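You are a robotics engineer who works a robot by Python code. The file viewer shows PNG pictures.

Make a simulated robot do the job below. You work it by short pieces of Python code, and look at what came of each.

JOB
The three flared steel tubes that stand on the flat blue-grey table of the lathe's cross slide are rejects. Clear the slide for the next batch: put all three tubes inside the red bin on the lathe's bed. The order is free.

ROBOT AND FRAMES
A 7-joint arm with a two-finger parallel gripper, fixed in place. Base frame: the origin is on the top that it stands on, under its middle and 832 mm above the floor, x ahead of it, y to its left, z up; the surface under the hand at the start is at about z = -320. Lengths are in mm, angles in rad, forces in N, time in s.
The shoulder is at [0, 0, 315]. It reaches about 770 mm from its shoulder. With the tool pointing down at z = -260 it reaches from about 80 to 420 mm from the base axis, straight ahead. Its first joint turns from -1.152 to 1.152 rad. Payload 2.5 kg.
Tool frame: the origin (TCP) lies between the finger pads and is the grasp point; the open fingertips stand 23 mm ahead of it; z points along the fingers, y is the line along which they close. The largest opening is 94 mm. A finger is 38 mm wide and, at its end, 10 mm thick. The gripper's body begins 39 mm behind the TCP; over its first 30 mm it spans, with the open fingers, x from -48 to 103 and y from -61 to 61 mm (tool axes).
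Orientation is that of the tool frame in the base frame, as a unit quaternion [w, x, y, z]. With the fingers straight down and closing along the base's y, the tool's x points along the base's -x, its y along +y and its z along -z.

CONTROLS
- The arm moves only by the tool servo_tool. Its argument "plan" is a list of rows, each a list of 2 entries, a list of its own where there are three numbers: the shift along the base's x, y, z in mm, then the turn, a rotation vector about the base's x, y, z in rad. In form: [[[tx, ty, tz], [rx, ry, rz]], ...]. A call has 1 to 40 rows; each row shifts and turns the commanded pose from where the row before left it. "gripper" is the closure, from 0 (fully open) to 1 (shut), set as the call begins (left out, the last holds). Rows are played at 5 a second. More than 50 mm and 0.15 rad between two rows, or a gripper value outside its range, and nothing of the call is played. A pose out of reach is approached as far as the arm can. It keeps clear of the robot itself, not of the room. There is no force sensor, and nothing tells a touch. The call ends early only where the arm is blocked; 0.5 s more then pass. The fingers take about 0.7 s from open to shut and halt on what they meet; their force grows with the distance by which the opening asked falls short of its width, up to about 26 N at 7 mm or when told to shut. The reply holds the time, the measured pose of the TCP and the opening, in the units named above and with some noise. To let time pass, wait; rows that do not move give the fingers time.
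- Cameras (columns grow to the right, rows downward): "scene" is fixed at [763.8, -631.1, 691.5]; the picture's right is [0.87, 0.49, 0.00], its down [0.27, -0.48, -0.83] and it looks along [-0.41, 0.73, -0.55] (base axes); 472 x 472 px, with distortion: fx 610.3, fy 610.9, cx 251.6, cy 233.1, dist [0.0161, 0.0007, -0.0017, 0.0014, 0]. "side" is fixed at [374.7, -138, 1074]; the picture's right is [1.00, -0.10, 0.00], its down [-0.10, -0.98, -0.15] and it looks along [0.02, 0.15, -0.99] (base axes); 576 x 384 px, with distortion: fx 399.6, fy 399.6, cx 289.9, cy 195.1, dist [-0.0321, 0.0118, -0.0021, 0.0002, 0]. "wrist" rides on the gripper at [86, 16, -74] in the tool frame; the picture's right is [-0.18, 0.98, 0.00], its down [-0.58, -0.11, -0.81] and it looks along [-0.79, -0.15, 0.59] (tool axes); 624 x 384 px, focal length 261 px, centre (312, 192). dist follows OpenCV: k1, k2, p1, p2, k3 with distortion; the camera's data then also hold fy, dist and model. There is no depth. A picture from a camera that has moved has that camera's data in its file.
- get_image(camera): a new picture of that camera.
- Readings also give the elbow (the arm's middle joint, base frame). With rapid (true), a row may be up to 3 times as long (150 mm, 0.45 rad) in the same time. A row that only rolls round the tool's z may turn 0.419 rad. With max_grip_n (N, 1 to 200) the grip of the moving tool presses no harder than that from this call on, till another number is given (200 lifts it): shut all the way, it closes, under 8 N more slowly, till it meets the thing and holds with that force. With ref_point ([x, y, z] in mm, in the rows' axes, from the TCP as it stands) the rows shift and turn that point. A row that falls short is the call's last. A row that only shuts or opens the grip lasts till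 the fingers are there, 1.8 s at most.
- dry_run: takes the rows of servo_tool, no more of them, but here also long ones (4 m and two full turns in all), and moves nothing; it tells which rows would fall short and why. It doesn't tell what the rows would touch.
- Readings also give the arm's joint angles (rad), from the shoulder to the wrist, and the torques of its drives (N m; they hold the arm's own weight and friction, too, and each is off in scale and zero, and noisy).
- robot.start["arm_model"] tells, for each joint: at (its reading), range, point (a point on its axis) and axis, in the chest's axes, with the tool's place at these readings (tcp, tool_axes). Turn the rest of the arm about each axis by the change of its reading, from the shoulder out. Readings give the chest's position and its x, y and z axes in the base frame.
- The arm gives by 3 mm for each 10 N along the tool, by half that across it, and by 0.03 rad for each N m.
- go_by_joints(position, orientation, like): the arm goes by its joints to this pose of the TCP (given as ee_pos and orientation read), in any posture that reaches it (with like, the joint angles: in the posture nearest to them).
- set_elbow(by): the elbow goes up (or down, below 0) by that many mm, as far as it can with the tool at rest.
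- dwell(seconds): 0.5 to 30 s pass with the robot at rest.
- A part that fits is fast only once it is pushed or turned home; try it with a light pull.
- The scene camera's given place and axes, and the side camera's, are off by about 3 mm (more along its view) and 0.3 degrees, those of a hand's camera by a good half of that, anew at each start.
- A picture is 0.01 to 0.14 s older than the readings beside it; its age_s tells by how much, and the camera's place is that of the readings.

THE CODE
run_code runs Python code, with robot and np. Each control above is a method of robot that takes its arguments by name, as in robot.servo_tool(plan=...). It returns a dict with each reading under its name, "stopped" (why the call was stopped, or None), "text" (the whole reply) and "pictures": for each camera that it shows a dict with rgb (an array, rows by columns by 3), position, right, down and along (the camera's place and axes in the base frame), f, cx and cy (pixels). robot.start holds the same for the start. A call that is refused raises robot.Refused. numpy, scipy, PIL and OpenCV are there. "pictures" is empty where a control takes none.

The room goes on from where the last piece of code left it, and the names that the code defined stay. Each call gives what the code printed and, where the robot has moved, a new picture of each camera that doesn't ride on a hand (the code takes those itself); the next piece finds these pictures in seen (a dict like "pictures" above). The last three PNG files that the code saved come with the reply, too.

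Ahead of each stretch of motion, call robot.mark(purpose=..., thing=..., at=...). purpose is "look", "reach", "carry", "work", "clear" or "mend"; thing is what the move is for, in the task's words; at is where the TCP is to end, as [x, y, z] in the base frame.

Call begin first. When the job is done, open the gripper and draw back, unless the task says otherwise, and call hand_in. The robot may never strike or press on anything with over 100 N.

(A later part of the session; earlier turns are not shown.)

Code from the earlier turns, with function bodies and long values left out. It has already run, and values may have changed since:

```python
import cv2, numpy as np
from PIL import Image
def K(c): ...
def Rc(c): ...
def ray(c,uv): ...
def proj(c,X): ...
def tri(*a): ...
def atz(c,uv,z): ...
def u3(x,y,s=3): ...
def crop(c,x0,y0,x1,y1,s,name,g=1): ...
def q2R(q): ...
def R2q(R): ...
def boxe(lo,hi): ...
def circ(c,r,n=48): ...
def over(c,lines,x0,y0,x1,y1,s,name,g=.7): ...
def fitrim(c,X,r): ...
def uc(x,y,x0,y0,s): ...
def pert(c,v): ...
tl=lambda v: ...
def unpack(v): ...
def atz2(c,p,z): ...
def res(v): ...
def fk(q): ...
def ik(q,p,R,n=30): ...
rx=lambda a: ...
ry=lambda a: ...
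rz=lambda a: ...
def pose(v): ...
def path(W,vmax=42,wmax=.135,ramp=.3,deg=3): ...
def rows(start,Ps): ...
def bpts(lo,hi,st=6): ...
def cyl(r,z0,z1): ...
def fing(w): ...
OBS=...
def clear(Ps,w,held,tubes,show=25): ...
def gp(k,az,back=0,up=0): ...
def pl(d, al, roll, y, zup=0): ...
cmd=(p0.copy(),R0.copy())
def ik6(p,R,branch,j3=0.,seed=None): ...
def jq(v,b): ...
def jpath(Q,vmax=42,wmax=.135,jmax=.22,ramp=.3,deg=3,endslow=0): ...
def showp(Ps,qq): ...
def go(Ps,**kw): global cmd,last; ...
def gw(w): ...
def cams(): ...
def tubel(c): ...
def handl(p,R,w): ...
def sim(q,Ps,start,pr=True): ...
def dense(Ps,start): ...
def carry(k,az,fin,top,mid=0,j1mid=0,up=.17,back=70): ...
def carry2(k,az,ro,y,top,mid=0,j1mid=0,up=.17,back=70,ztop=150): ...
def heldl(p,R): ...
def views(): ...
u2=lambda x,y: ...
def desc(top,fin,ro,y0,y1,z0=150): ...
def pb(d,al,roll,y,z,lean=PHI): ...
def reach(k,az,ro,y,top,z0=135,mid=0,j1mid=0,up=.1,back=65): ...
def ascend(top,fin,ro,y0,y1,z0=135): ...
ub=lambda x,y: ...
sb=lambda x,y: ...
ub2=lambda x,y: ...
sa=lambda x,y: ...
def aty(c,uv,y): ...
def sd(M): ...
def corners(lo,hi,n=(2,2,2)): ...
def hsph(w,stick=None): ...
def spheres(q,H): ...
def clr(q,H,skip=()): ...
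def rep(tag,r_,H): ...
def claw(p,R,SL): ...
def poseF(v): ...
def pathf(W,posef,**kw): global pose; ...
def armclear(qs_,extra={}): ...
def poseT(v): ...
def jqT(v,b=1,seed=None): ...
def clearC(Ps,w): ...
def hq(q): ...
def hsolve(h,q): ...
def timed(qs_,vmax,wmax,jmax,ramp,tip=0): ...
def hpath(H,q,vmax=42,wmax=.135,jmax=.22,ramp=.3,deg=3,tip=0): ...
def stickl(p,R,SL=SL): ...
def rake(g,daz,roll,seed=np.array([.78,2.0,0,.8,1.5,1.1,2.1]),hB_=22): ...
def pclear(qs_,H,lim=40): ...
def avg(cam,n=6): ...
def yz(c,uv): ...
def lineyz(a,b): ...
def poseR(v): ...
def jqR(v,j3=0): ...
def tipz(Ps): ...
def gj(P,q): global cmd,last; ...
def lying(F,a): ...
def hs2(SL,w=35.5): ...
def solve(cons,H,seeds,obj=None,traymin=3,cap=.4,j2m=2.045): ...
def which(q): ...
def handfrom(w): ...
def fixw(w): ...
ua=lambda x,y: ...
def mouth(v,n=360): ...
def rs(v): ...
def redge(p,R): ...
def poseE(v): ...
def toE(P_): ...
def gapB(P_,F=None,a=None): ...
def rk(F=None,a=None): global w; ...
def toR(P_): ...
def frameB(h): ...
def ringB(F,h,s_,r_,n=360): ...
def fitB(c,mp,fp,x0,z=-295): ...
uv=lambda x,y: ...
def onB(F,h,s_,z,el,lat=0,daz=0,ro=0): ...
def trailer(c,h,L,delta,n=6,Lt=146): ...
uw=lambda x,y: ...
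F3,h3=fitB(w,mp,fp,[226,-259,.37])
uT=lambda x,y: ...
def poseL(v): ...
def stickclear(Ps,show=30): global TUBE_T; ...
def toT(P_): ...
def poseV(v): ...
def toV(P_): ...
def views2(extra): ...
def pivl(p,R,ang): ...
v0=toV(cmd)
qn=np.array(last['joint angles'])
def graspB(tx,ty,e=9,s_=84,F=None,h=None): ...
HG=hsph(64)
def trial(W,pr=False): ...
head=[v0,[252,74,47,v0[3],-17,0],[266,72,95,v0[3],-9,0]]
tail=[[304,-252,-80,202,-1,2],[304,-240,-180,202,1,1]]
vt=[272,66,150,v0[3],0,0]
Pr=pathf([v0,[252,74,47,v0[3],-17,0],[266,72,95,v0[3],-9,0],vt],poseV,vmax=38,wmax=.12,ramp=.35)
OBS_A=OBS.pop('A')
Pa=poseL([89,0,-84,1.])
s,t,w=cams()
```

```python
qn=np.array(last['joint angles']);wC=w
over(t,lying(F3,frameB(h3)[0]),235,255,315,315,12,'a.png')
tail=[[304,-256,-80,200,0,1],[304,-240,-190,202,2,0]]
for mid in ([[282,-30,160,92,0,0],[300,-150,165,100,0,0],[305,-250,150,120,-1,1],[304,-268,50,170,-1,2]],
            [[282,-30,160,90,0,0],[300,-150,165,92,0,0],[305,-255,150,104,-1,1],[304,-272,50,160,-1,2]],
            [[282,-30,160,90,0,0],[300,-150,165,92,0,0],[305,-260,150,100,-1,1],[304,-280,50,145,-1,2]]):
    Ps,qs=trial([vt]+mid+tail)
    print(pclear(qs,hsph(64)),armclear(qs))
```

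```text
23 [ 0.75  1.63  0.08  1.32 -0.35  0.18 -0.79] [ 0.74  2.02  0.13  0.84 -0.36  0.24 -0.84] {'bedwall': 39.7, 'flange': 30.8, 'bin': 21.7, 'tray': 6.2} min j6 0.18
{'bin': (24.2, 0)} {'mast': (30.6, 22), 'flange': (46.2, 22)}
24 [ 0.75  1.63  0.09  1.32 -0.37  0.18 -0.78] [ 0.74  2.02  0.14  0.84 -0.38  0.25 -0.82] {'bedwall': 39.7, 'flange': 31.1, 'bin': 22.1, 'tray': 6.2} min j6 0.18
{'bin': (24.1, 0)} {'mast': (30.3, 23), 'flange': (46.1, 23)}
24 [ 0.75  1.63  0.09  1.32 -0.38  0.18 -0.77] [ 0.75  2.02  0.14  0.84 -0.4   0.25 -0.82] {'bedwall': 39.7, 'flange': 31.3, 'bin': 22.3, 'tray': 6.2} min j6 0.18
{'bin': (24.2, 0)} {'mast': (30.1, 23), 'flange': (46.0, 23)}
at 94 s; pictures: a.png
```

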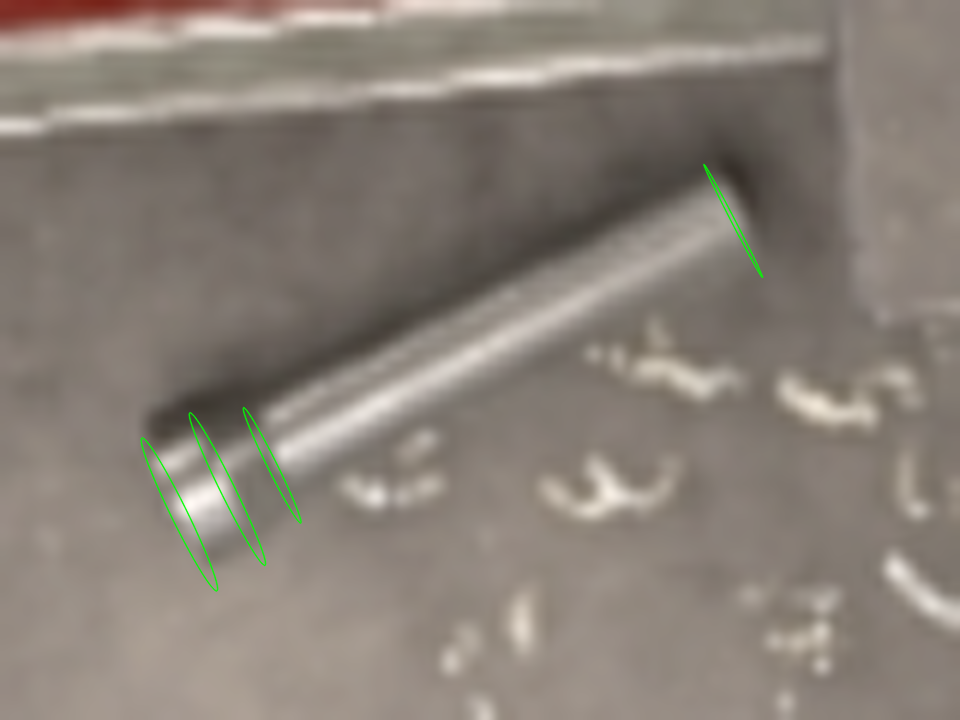

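```python
mid=[[282,-30,165,92,0,0],[300,-150,170,100,0,0],[305,-250,150,120,-1,1],[304,-268,50,170,-1,2]]
Ps,qs=trial([vt]+mid+tail)
print(robot.dry_run(plan=rows(cmd,Ps))['text'][:400])
G=graspB(3.4,-.6)
robot.mark(purpose='mend',thing='fallen flared steel tube on the chip tray',at=[float(x) for x in G[0].round()])
go(Ps,gripper=gw(66))
s,t,w=cams();p,R=cmd
over(w,lying(F3,frameB(h3)[0]),0,0,624,384,2,'a.png');over(t,handl(p,R,last['width']),180,130,340,330,6,'b.png');crop(s,0,100,330,472,3,'c.png',.7)
```

```text
23 [ 0.74  1.63  0.08  1.32 -0.33  0.17 -0.81] [ 0.74  2.02  0.13  0.84 -0.34  0.24 -0.85] {'bedwall': 39.7, 'flange': 30.6, 'bin': 21.5, 'tray': 6.2} min j6 0.17
every row is in reach
None 98.7 pos [304.7, -241.5, -190.4] err [ 0.7 -1.5 -0.4] [-0.001 -0.     0.003] w 66.0 q [0.747, 1.634, 0.084, 1.314, -0.349, 0.18, -0.798] elbow [220.8, -202.2, 267.0]
at 99 s; pictures: scene, side, a.png, b.png, c.png
```

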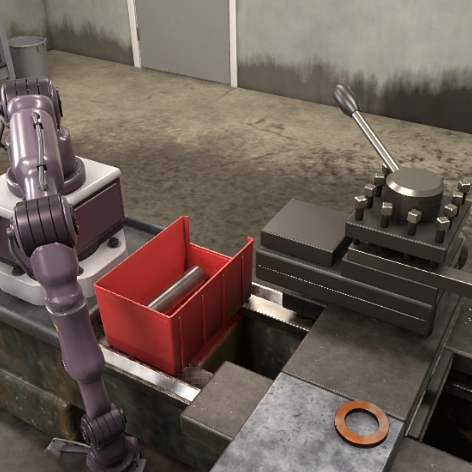

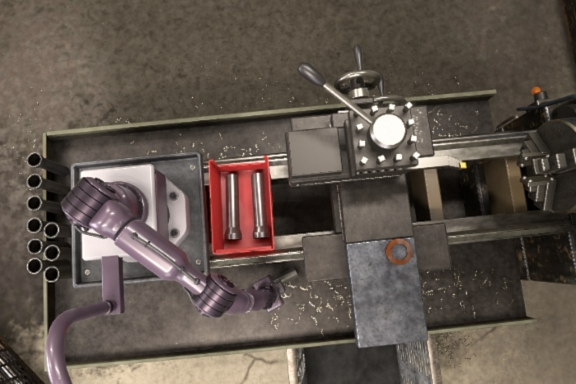

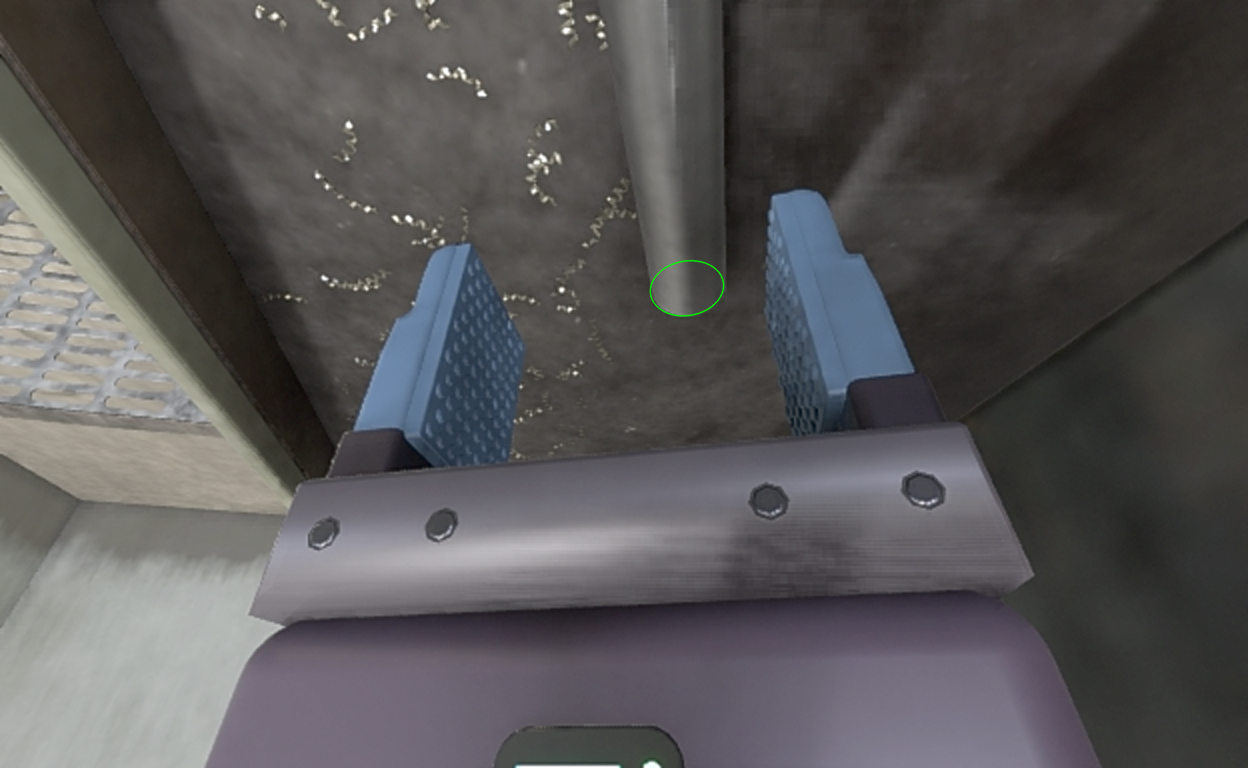

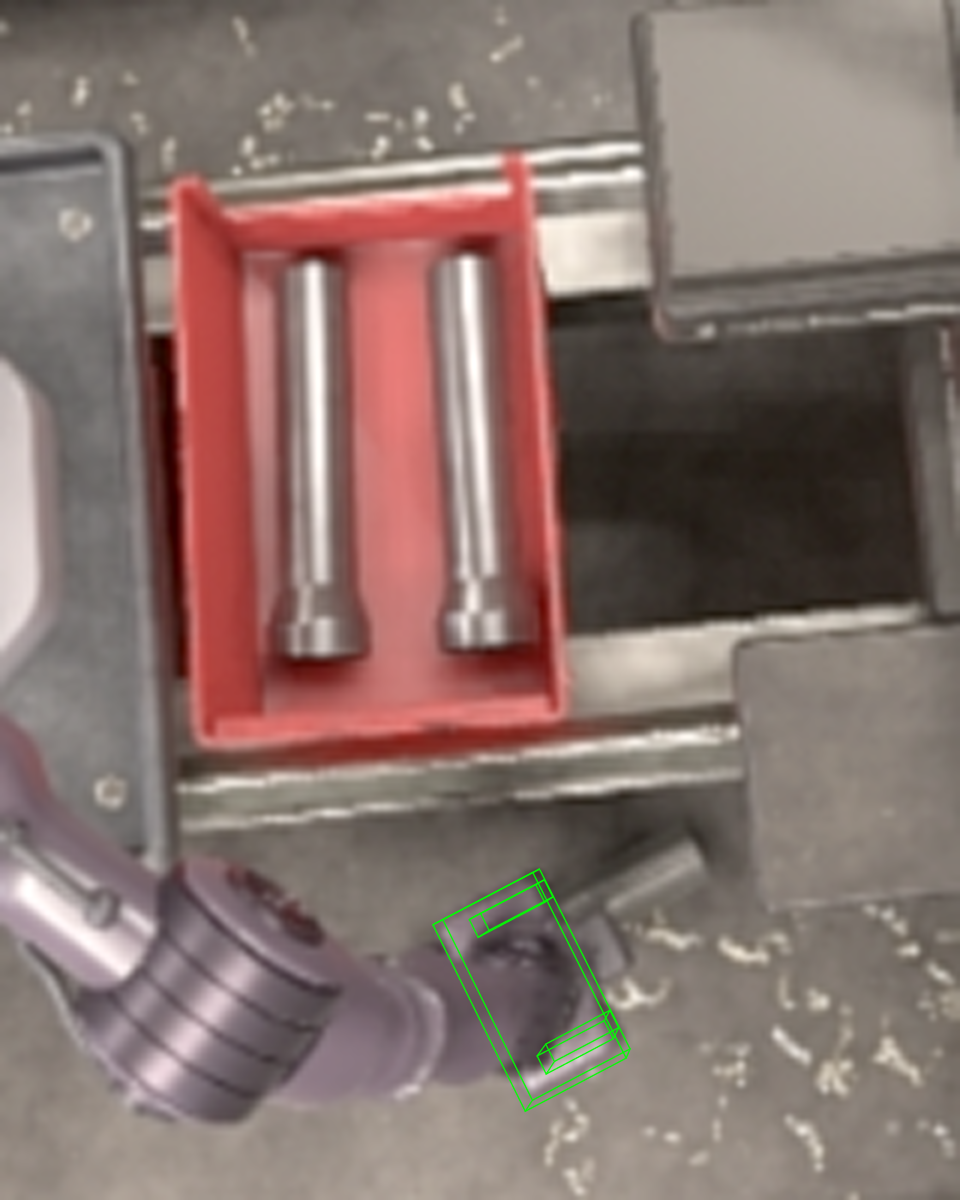

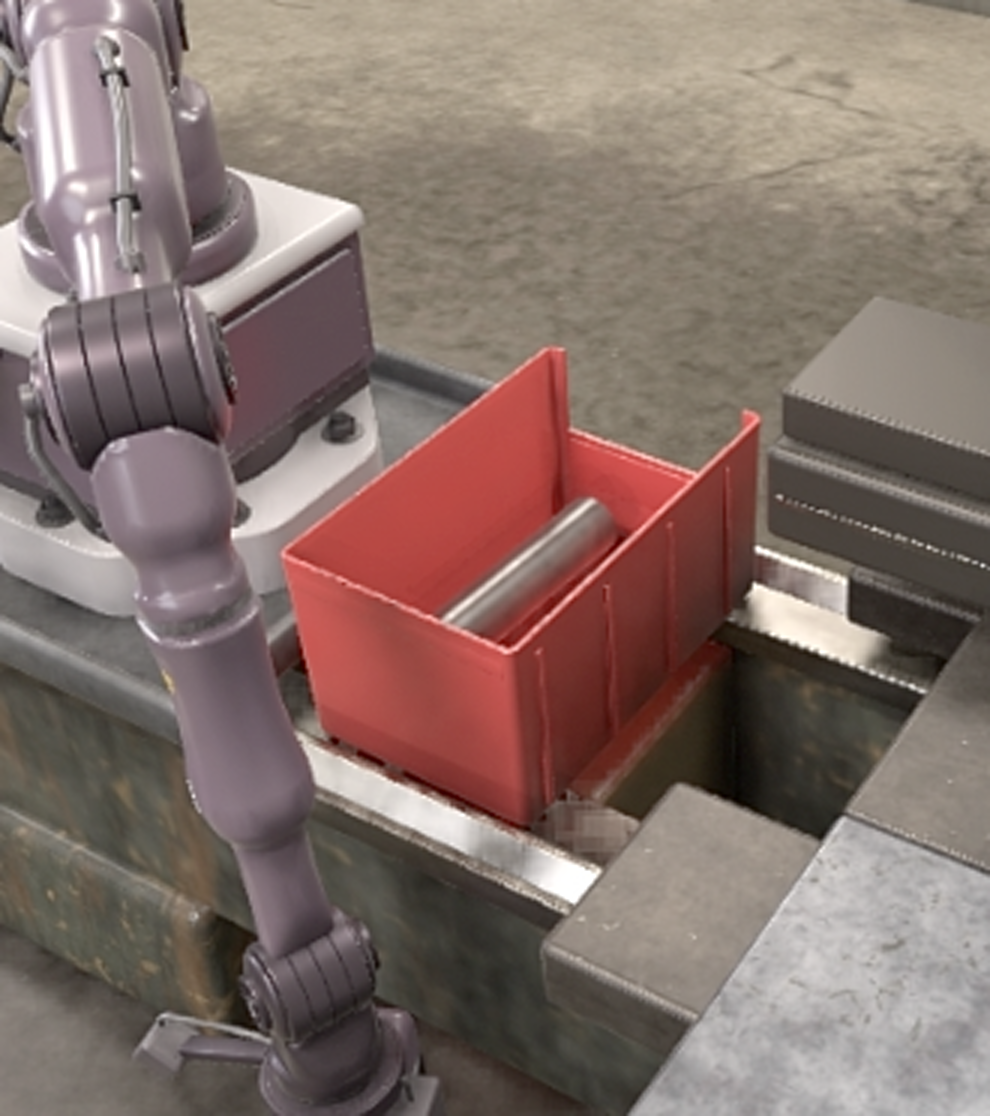

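```python
def sil(c,F,a,s0=30,s1=175,r=17.8):
    o=[]
    d=np.array(c['position'])-F;d=d-a*(d@a);D=np.linalg.norm(d);d/=D;n=np.cross(a,d)
    for sg in (1,-1):
        off=r*(d*r/D+sg*n*np.sqrt(1-(r/D)**2));o.append(np.linspace(F+a*s0+off,F+a*s1+off,20))
    return o
aB=frameB(h3)[0]
over(w,sil(w,F3,aB)+lying(F3,aB)[3:],260,0,420,180,6,'a.png',.6);crop(w,260,0,420,180,6,'b.png',.6)
G=graspB(3.4,-.6,e=8);vG=toV(G);vG[3]%=360;print(np.round(vG,1))
P2=pathf([tail[-1],[304,-230,-235,202,3,-.3],[vG[0]-2,vG[1]+.3,vG[2]+32]+vG[3:],vG],poseV,vmax=24,ramp=.5)
q2=sim(np.array(last['joint angles']),P2,cmd);print(pclear(q2,hsph(66)),armclear(q2))
print(robot.dry_run(plan=rows(cmd,P2))['text'][:400])
```

```text
[ 303.7 -227.8 -290.   202.2    3.4   -0.6]
0 [ 304. -239. -200.] [ 0.74  1.66  0.08  1.3  -0.35  0.17 -0.79] [ 220. -199.  263.]
1 [ 304. -235. -218.] [ 0.74  1.72  0.08  1.24 -0.35  0.17 -0.79] [ 218. -195.  245.]
2 [ 304. -232. -236.] [ 0.73  1.78  0.09  1.16 -0.35  0.17 -0.8 ] [ 215. -191.  225.]
3 [ 303. -229. -256.] [ 0.73  1.86  0.1   1.07 -0.35  0.18 -0.8 ] [ 210. -185.  205.]
4 [ 303. -228. -275.] [ 0.74  1.94  0.11  0.97 -0.36  0.2  -0.82] [ 203. -179.  182.]
5 [ 304. -228. -288.] [ 0.74  2.    0.13  0.87 -0.36  0.23 -0.84] [ 196. -173.  165.]
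6 [ 304. -228. -293.] [ 0.74  2.02  0.14  0.83 -0.36  0.25 -0.84] [ 193. -171.  159.]
{'bedwall': (39.7, 5), 'flange': (30.5, 6), 'tray': (5.2, 6), 'bin': (20.4, 6)} {'ped': (-4.8, 6), 'flange': (30.5, 6), 'mast': (10.3, 6), 'bin-x': (22.5, 6), 'bin-y': (22.5, 6), 'backlip': (22.5, 6), 'bedwall': (49.4, 5), 'bin': (20.4, 6)}
every row is in reach
at 99 s; pictures: scene, side, a.png, b.png
```

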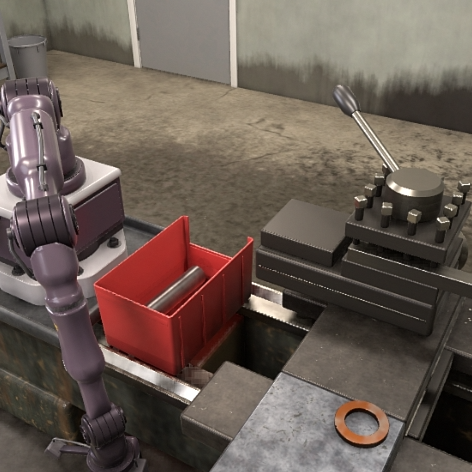

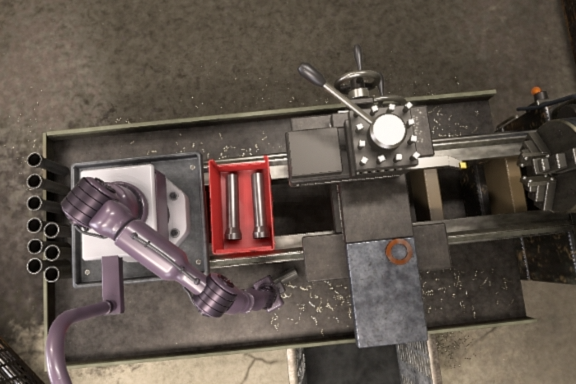

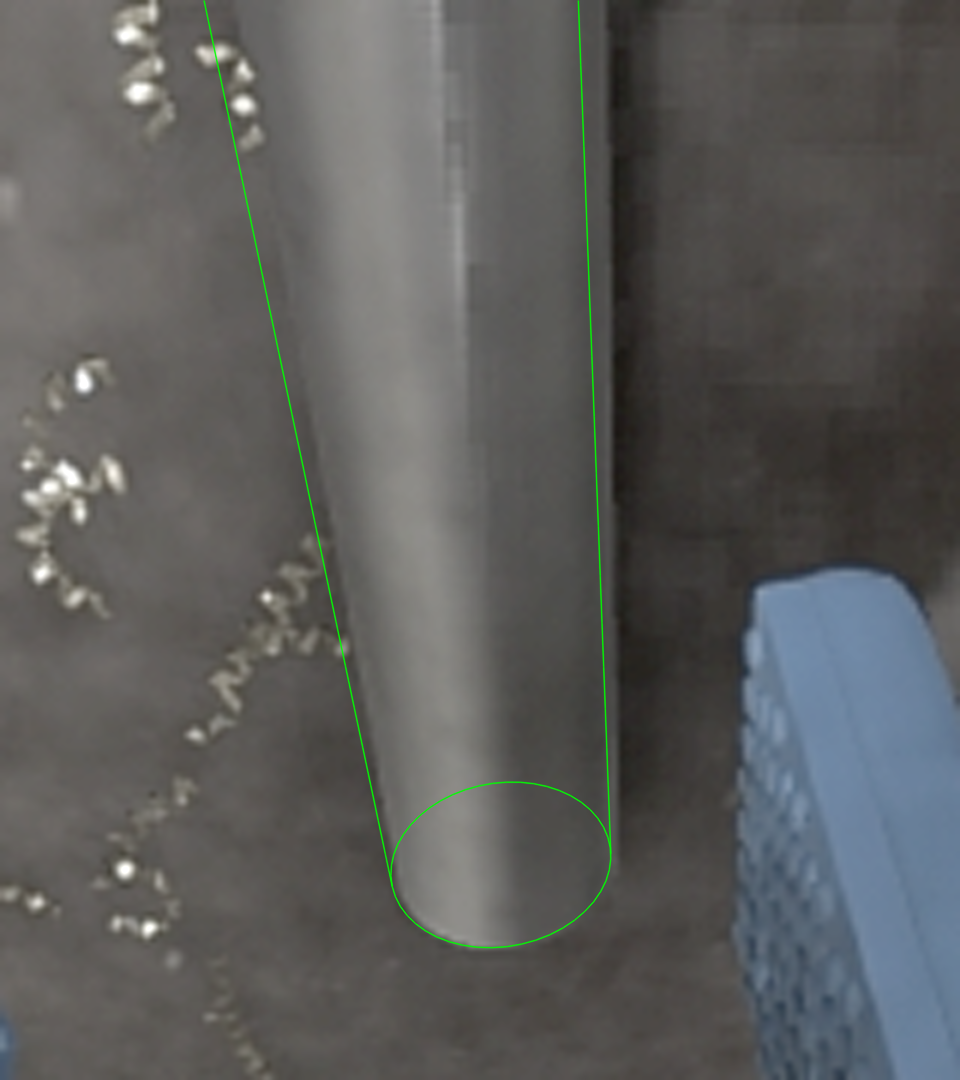

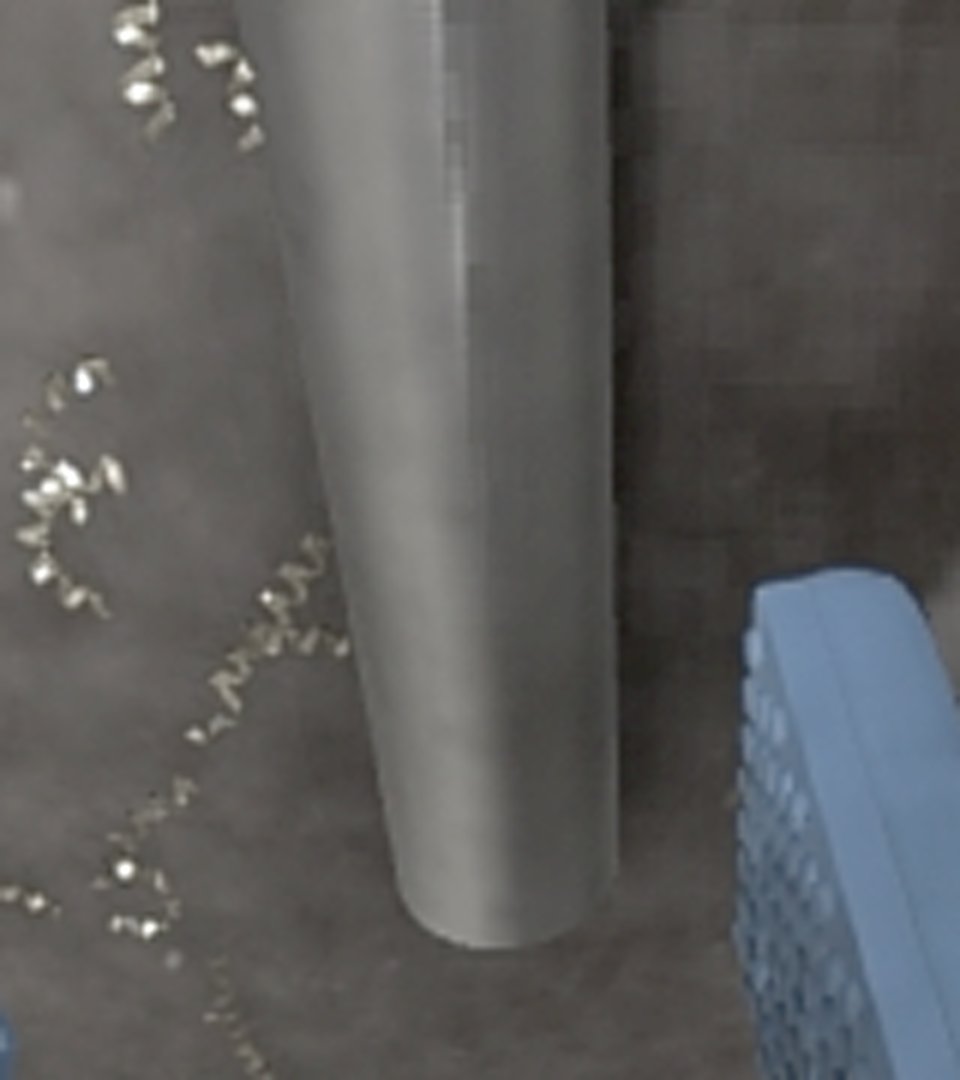

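```python
px=np.array([[605,10],[609,200],[611,400],[615,620],[618,850],[238,10],[277,230],[332,520],[368,720],[396,870]])/6+[260,0]-.42
def rs(v):
    F=F3+frameB(h3)[1]*v[0];h=h3+v[1];a=frameB(h)[0]
    Q=np.vstack([proj(w,np.linspace(L[0],L[-1],1500)) for L in sil(w,F+[0,0,v[2]],a,30,190)])
    return [np.linalg.norm(Q-p_,axis=1).min() for p_ in px]
from scipy.optimize import minimize
f=minimize(lambda v:np.sum(np.square(rs([v[0],v[1]/100,v[2]]))),[4,-2,0],method='Nelder-Mead',options=dict(xatol=.02,fatol=.01,initial_simplex=[[4,-2,0],[6,-2,0],[4,-1,0],[4,-2,2]]));print(f.x,f.fun)
f2=minimize(lambda v:np.sum(np.square(rs([v[0],v[1]/100,0]))),[4,-2],method='Nelder-Mead');print(f2.x,f2.fun)
F4=F3+frameB(h3)[1]*f2.x[0];h4=h3+f2.x[1]/100;print(F4,np.degrees(h4))
def boxl(lo,hi):
    c=[[lo[0],lo[1]],[hi[0],lo[1]],[hi[0],hi[1]],[lo[0],hi[1]],[lo[0],lo[1]]]
    return [np.array([[x,y,hi[2]] for x,y in c],float)]
over(s,boxl([-90,-95,0],[105,95,200])+boxl([-90,-95,0],[105,95,150]),0,60,200,330,5,'a.png')
over(t,boxl([-90,-95,0],[105,95,200])+boxl([-90,-95,0],[105,95,150]),50,140,250,330,5,'b.png')
```

```text
[ 3.504 -1.332 -1.066] 0.1815482372950416
[ 3.499 -1.326] 0.3827621028357498
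[ 225.106 -256.258 -295.   ] 21.335912523090983
at 99 s; pictures: a.png, b.png
```

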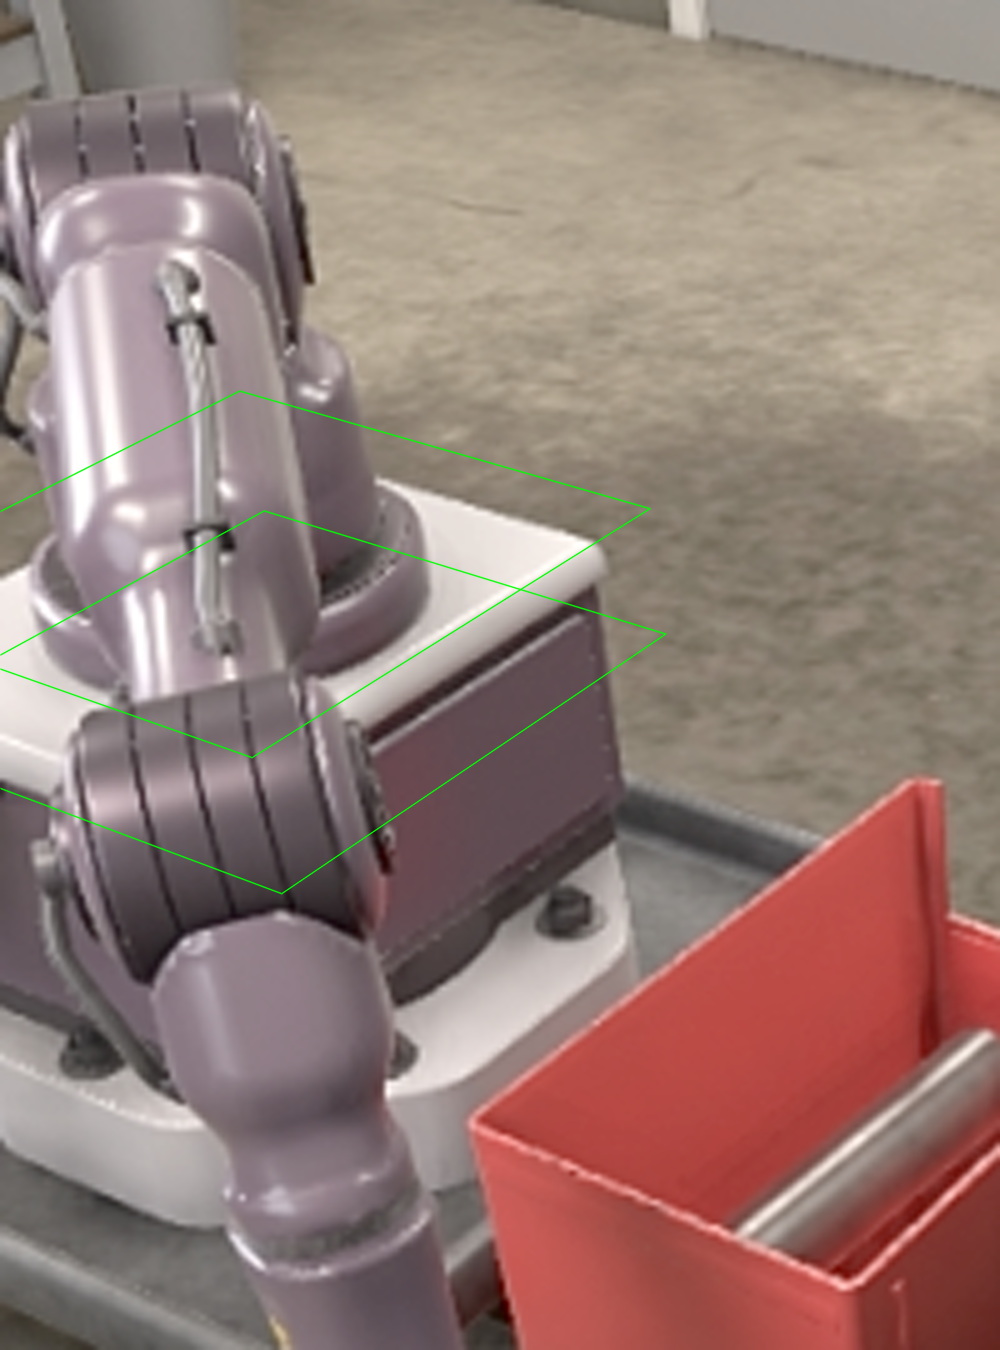

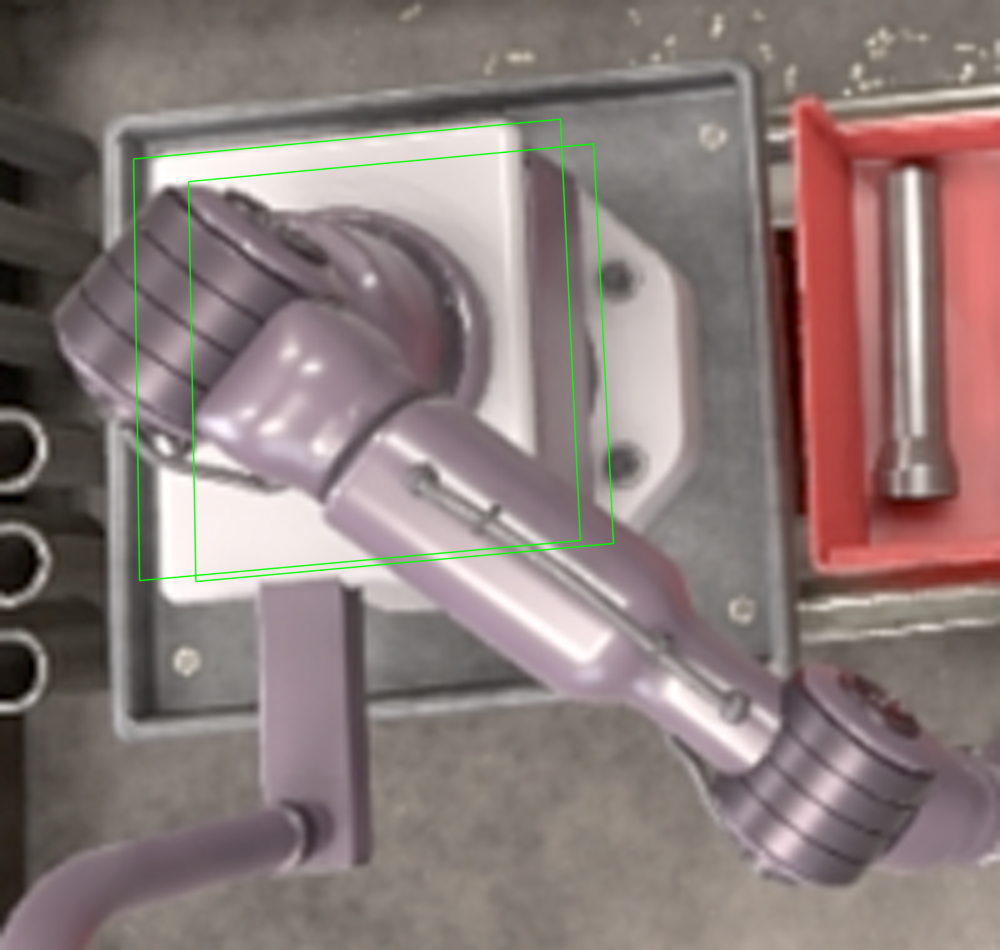

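```python
OBS['ped']=([-90,-104,0],[84,104,183])
G=graspB(3.2,-.6,e=7.5,F=F4,h=h4);vG=toV(G);vG[3]%=360;vG[1]+=.7;print(np.round(vG,1))
P2=pathf([tail[-1],[303.5,-227,-232,201.6,3,-.3],[vG[0]-2,vG[1]+.3,vG[2]+32]+vG[3:],vG],poseV,vmax=24,ramp=.5)
q2=sim(np.array(last['joint angles']),P2,cmd,False);print(q2[-1].round(2),pclear(q2,hsph(66)),armclear(q2))
print(robot.dry_run(plan=rows(cmd,P2))['text'][:400])
robot.mark(purpose='mend',thing='fallen flared steel tube on the chip tray',at=[round(float(x)) for x in vG[:3]])
go(P2)
s,t,w=cams();p,R=cmd;aB=frameB(h4)[0]
over(w,sil(w,F4,aB)+lying(F4,aB)[3:],0,0,624,384,2,'a.png');over(t,handl(p,R,last['width']),180,200,340,330,6,'b.png');crop(s,0,100,330,472,3,'c.png',.7);print(last['joint torques'])
```

```text
[ 302.9 -224.9 -290.5  201.4    3.2   -0.6]
[ 0.73  2.02  0.13  0.84 -0.35  0.24 -0.82] {'flange': (28.1, 6), 'bedwall': (36.8, 5), 'tray': (4.8, 6), 'bin': (19.7, 6)} {'flange': (28.1, 6), 'mast': (11.3, 6), 'ped': (14.0, 6), 'bedwall': (46.5, 5), 'bin-x': (21.8, 6), 'bin-y': (21.8, 6), 'backlip': (21.8, 6), 'bin': (19.7, 6)}
every row is in reach
None 100.4 pos [301.1, -225.9, -289.8] err [-1.8 -1.   0.7] [ 0.005 -0.     0.004] w 66.0 q [0.742, 2.014, 0.133, 0.855, -0.36, 0.241, -0.831] elbow [195.9, -172.0, 163.7]
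[-0.19, -11.1, 0.14, -1.35, 0.01, -0.11, 0.03]
at 100 s; pictures: scene, side, a.png, b.png, c.png
```

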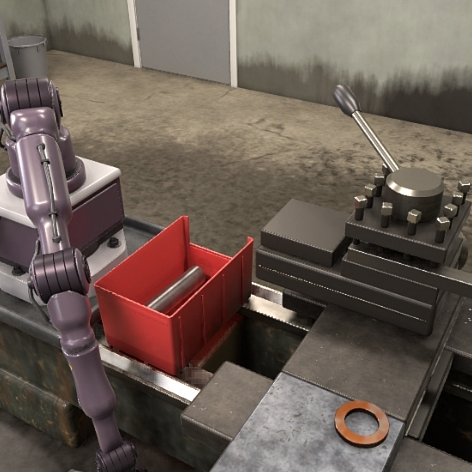

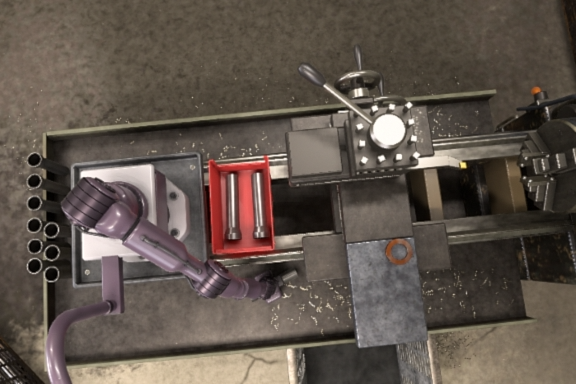

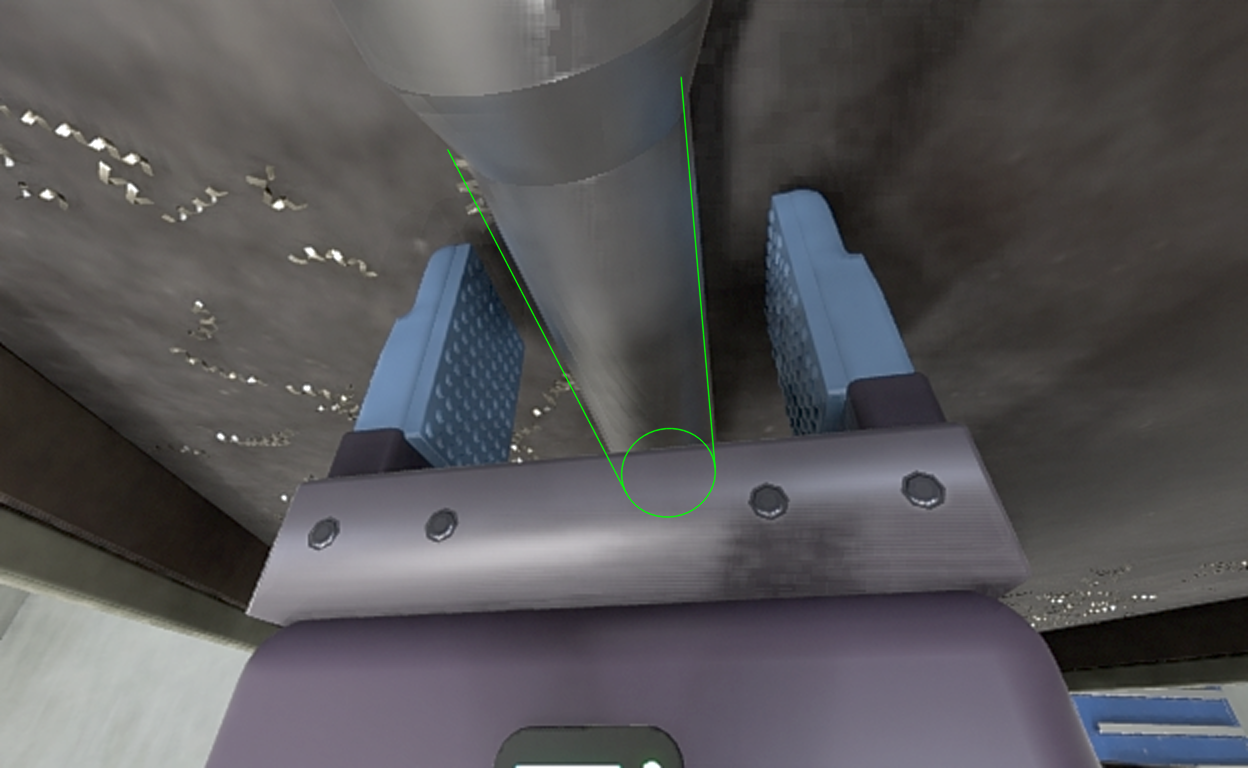

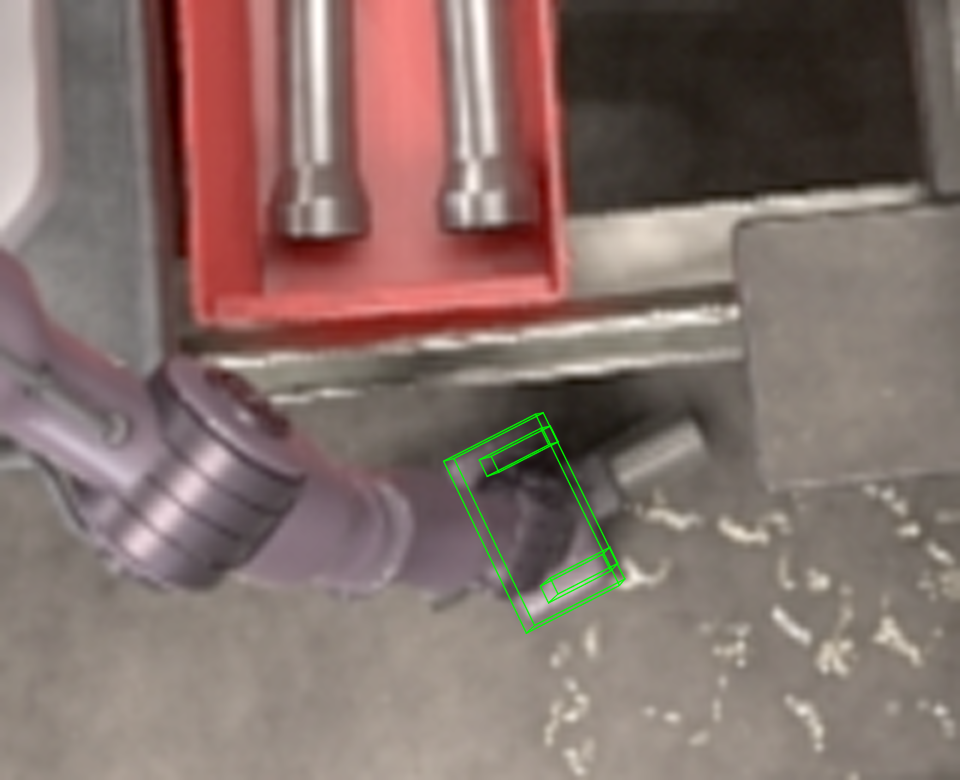

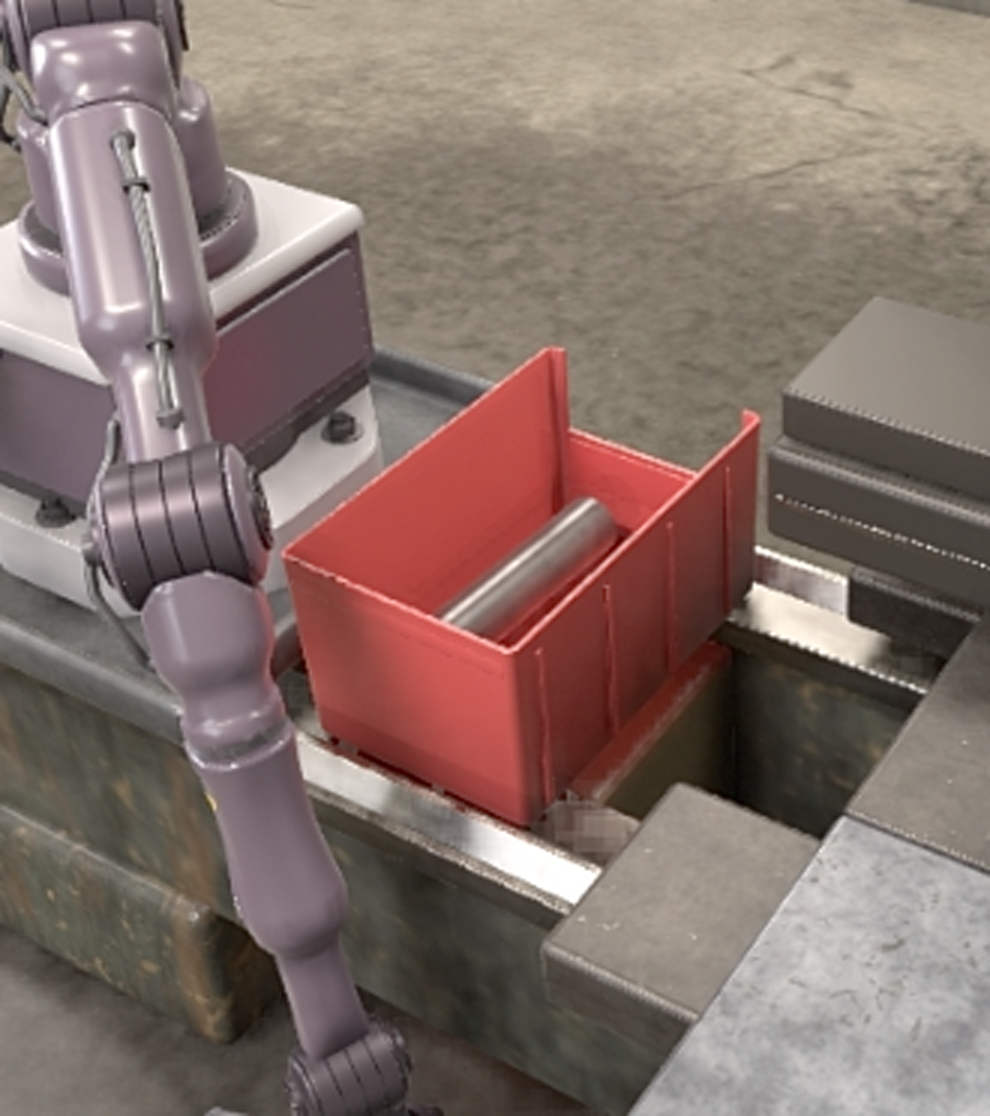

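```python
crop(w,150,0,390,240,5,'a.png',.6)
over(w,sil(w,F4,aB)+lying(F4,aB)[1:3],150,0,390,240,5,'b.png',.6)
```

```text
at 100 s; pictures: a.png, b.png
```

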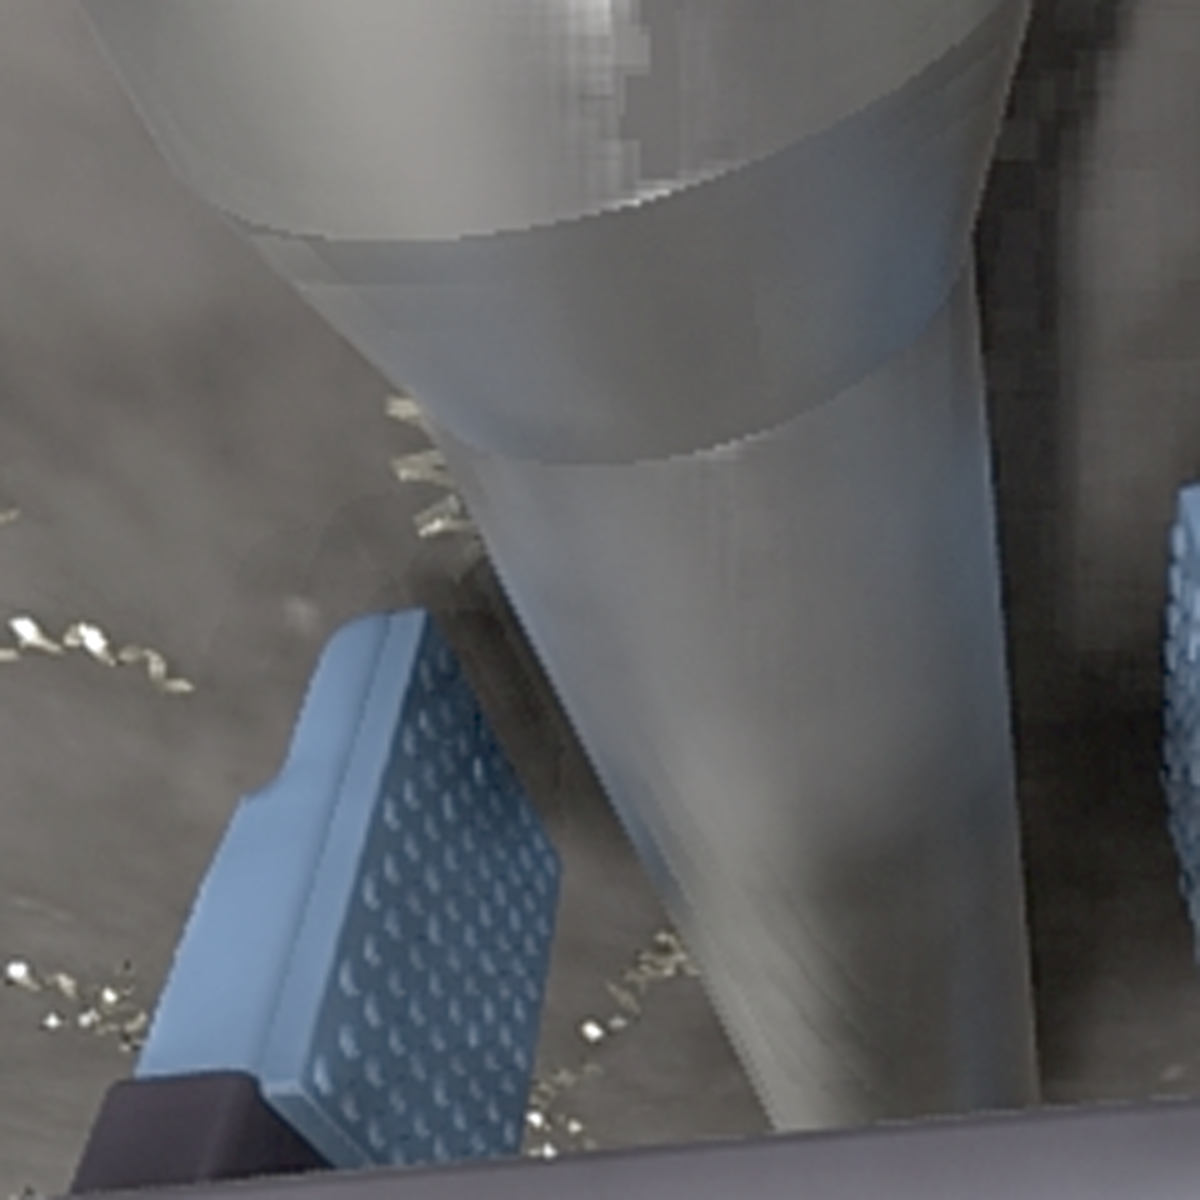

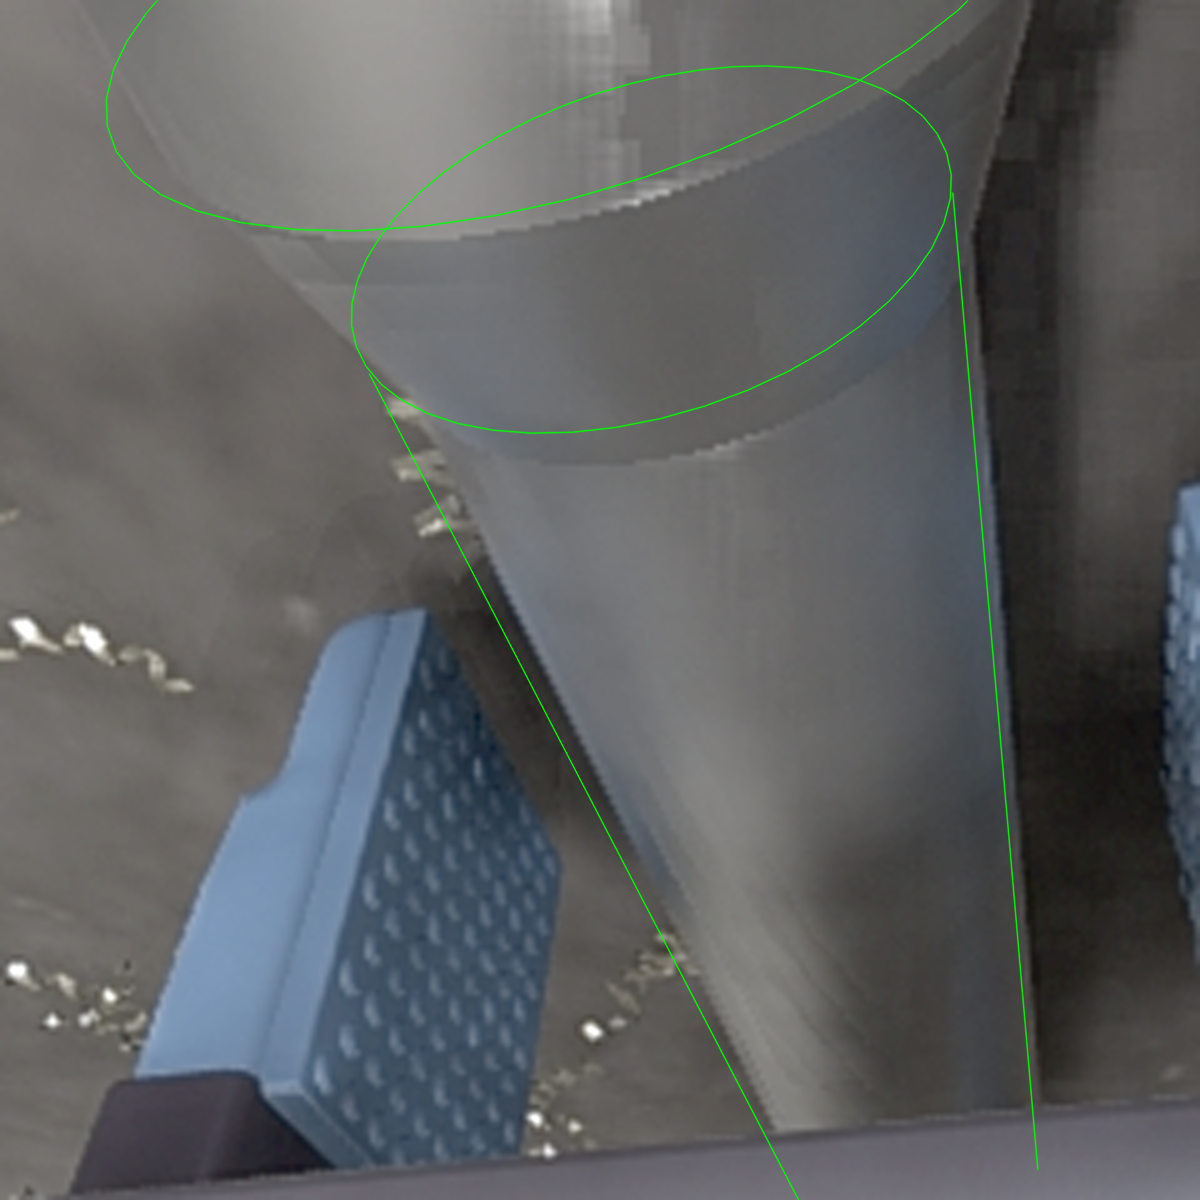

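```python
go([cmd],gripper=1.0)
s,t,w=cams();p,R=cmd;wG=w
over(w,sil(w,F4,aB)+lying(F4,aB)[1:3],0,0,624,384,2,'a.png');print(last['joint torques'])
```

```text
None 101.2 pos [301.2, -225.9, -289.6] err [-1.7 -1.   0.9] [ 0.005 -0.     0.004] w 35.1 q [0.742, 2.014, 0.133, 0.857, -0.36, 0.239, -0.831] elbow [190.1, -173.7, 160.0]
[-0.61, -10.09, 0.15, -2.15, 0.05, 0.1, 0.04]
at 101 s; pictures: scene, side, a.png
```

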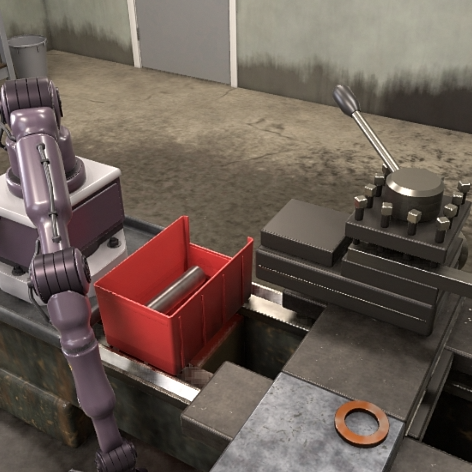

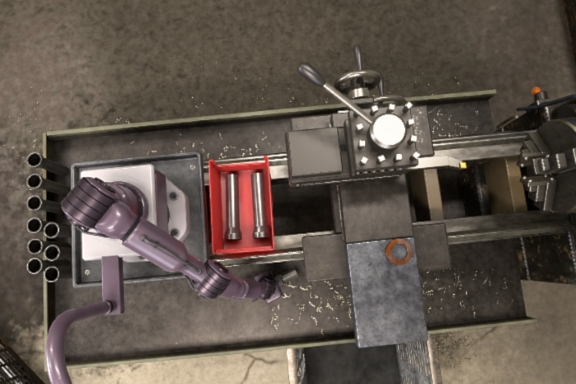

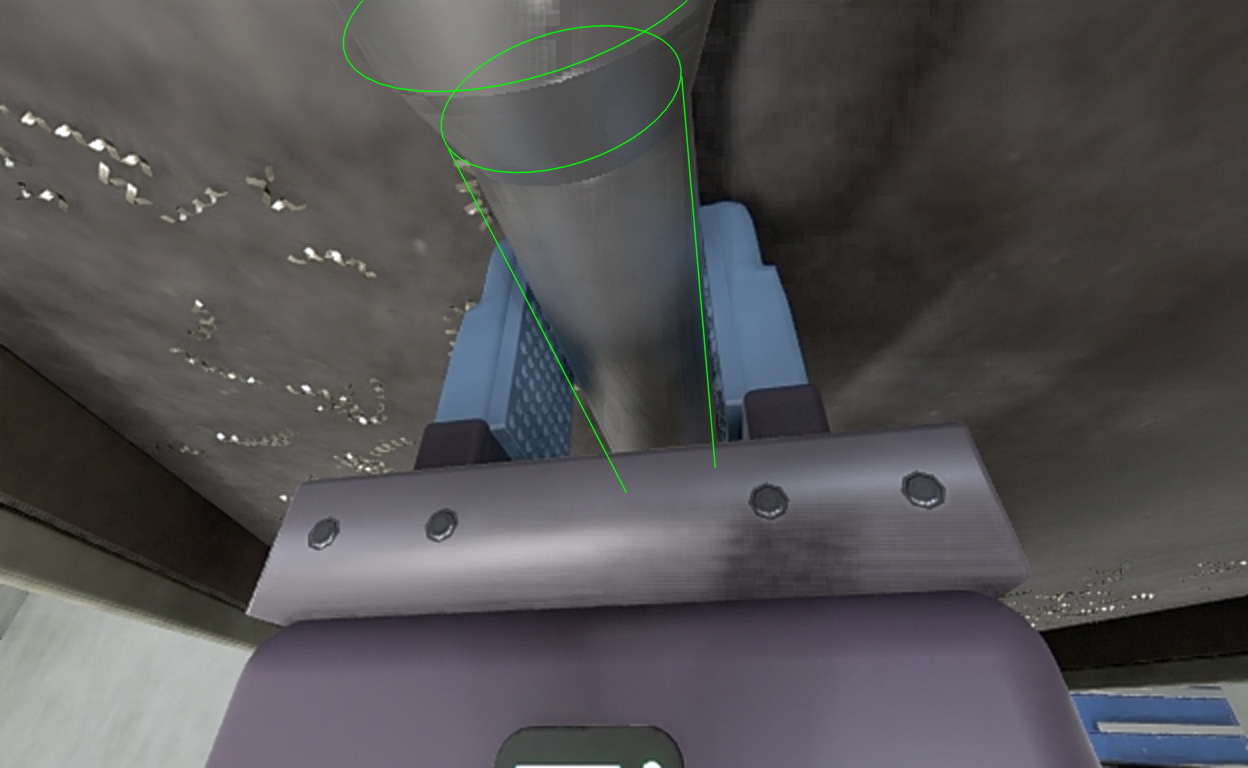

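```python
v1=[300,-231,-240,201.4,2,-.3]
P3=pathf([vG,[vG[0]-1,vG[1],vG[2]+25]+vG[3:],v1],poseV,vmax=20,ramp=.6)
robot.mark(purpose='carry',thing='fallen flared steel tube',at=[267,10,50])
go(P3)
w1=robot.get_image(camera='wrist');s,t,w=cams();p,R=cmd
a_=wG['rgb'][0:240,150:420];b_=w['rgb'][0:240,150:420]
im=np.hstack([a_,b_]);im=(255*(im/255.)**.6).astype(np.uint8);Image.fromarray(cv2.resize(im,None,fx=3,fy=3,interpolation=cv2.INTER_CUBIC)).save('a.png')
print(last['joint torques'])
```

```text
None 102.5 pos [299.8, -232.8, -238.0] err [-0.2 -1.8  2. ] [-0.004 -0.001  0.003] w 35.1 q [0.728, 1.801, 0.079, 1.143, -0.349, 0.173, -0.782] elbow [213.7, -189.7, 219.5]
[0.22, -11.71, 0.88, -1.67, -0.03, 0.03, -0.06]
at 103 s; pictures: scene, side, a.png
```

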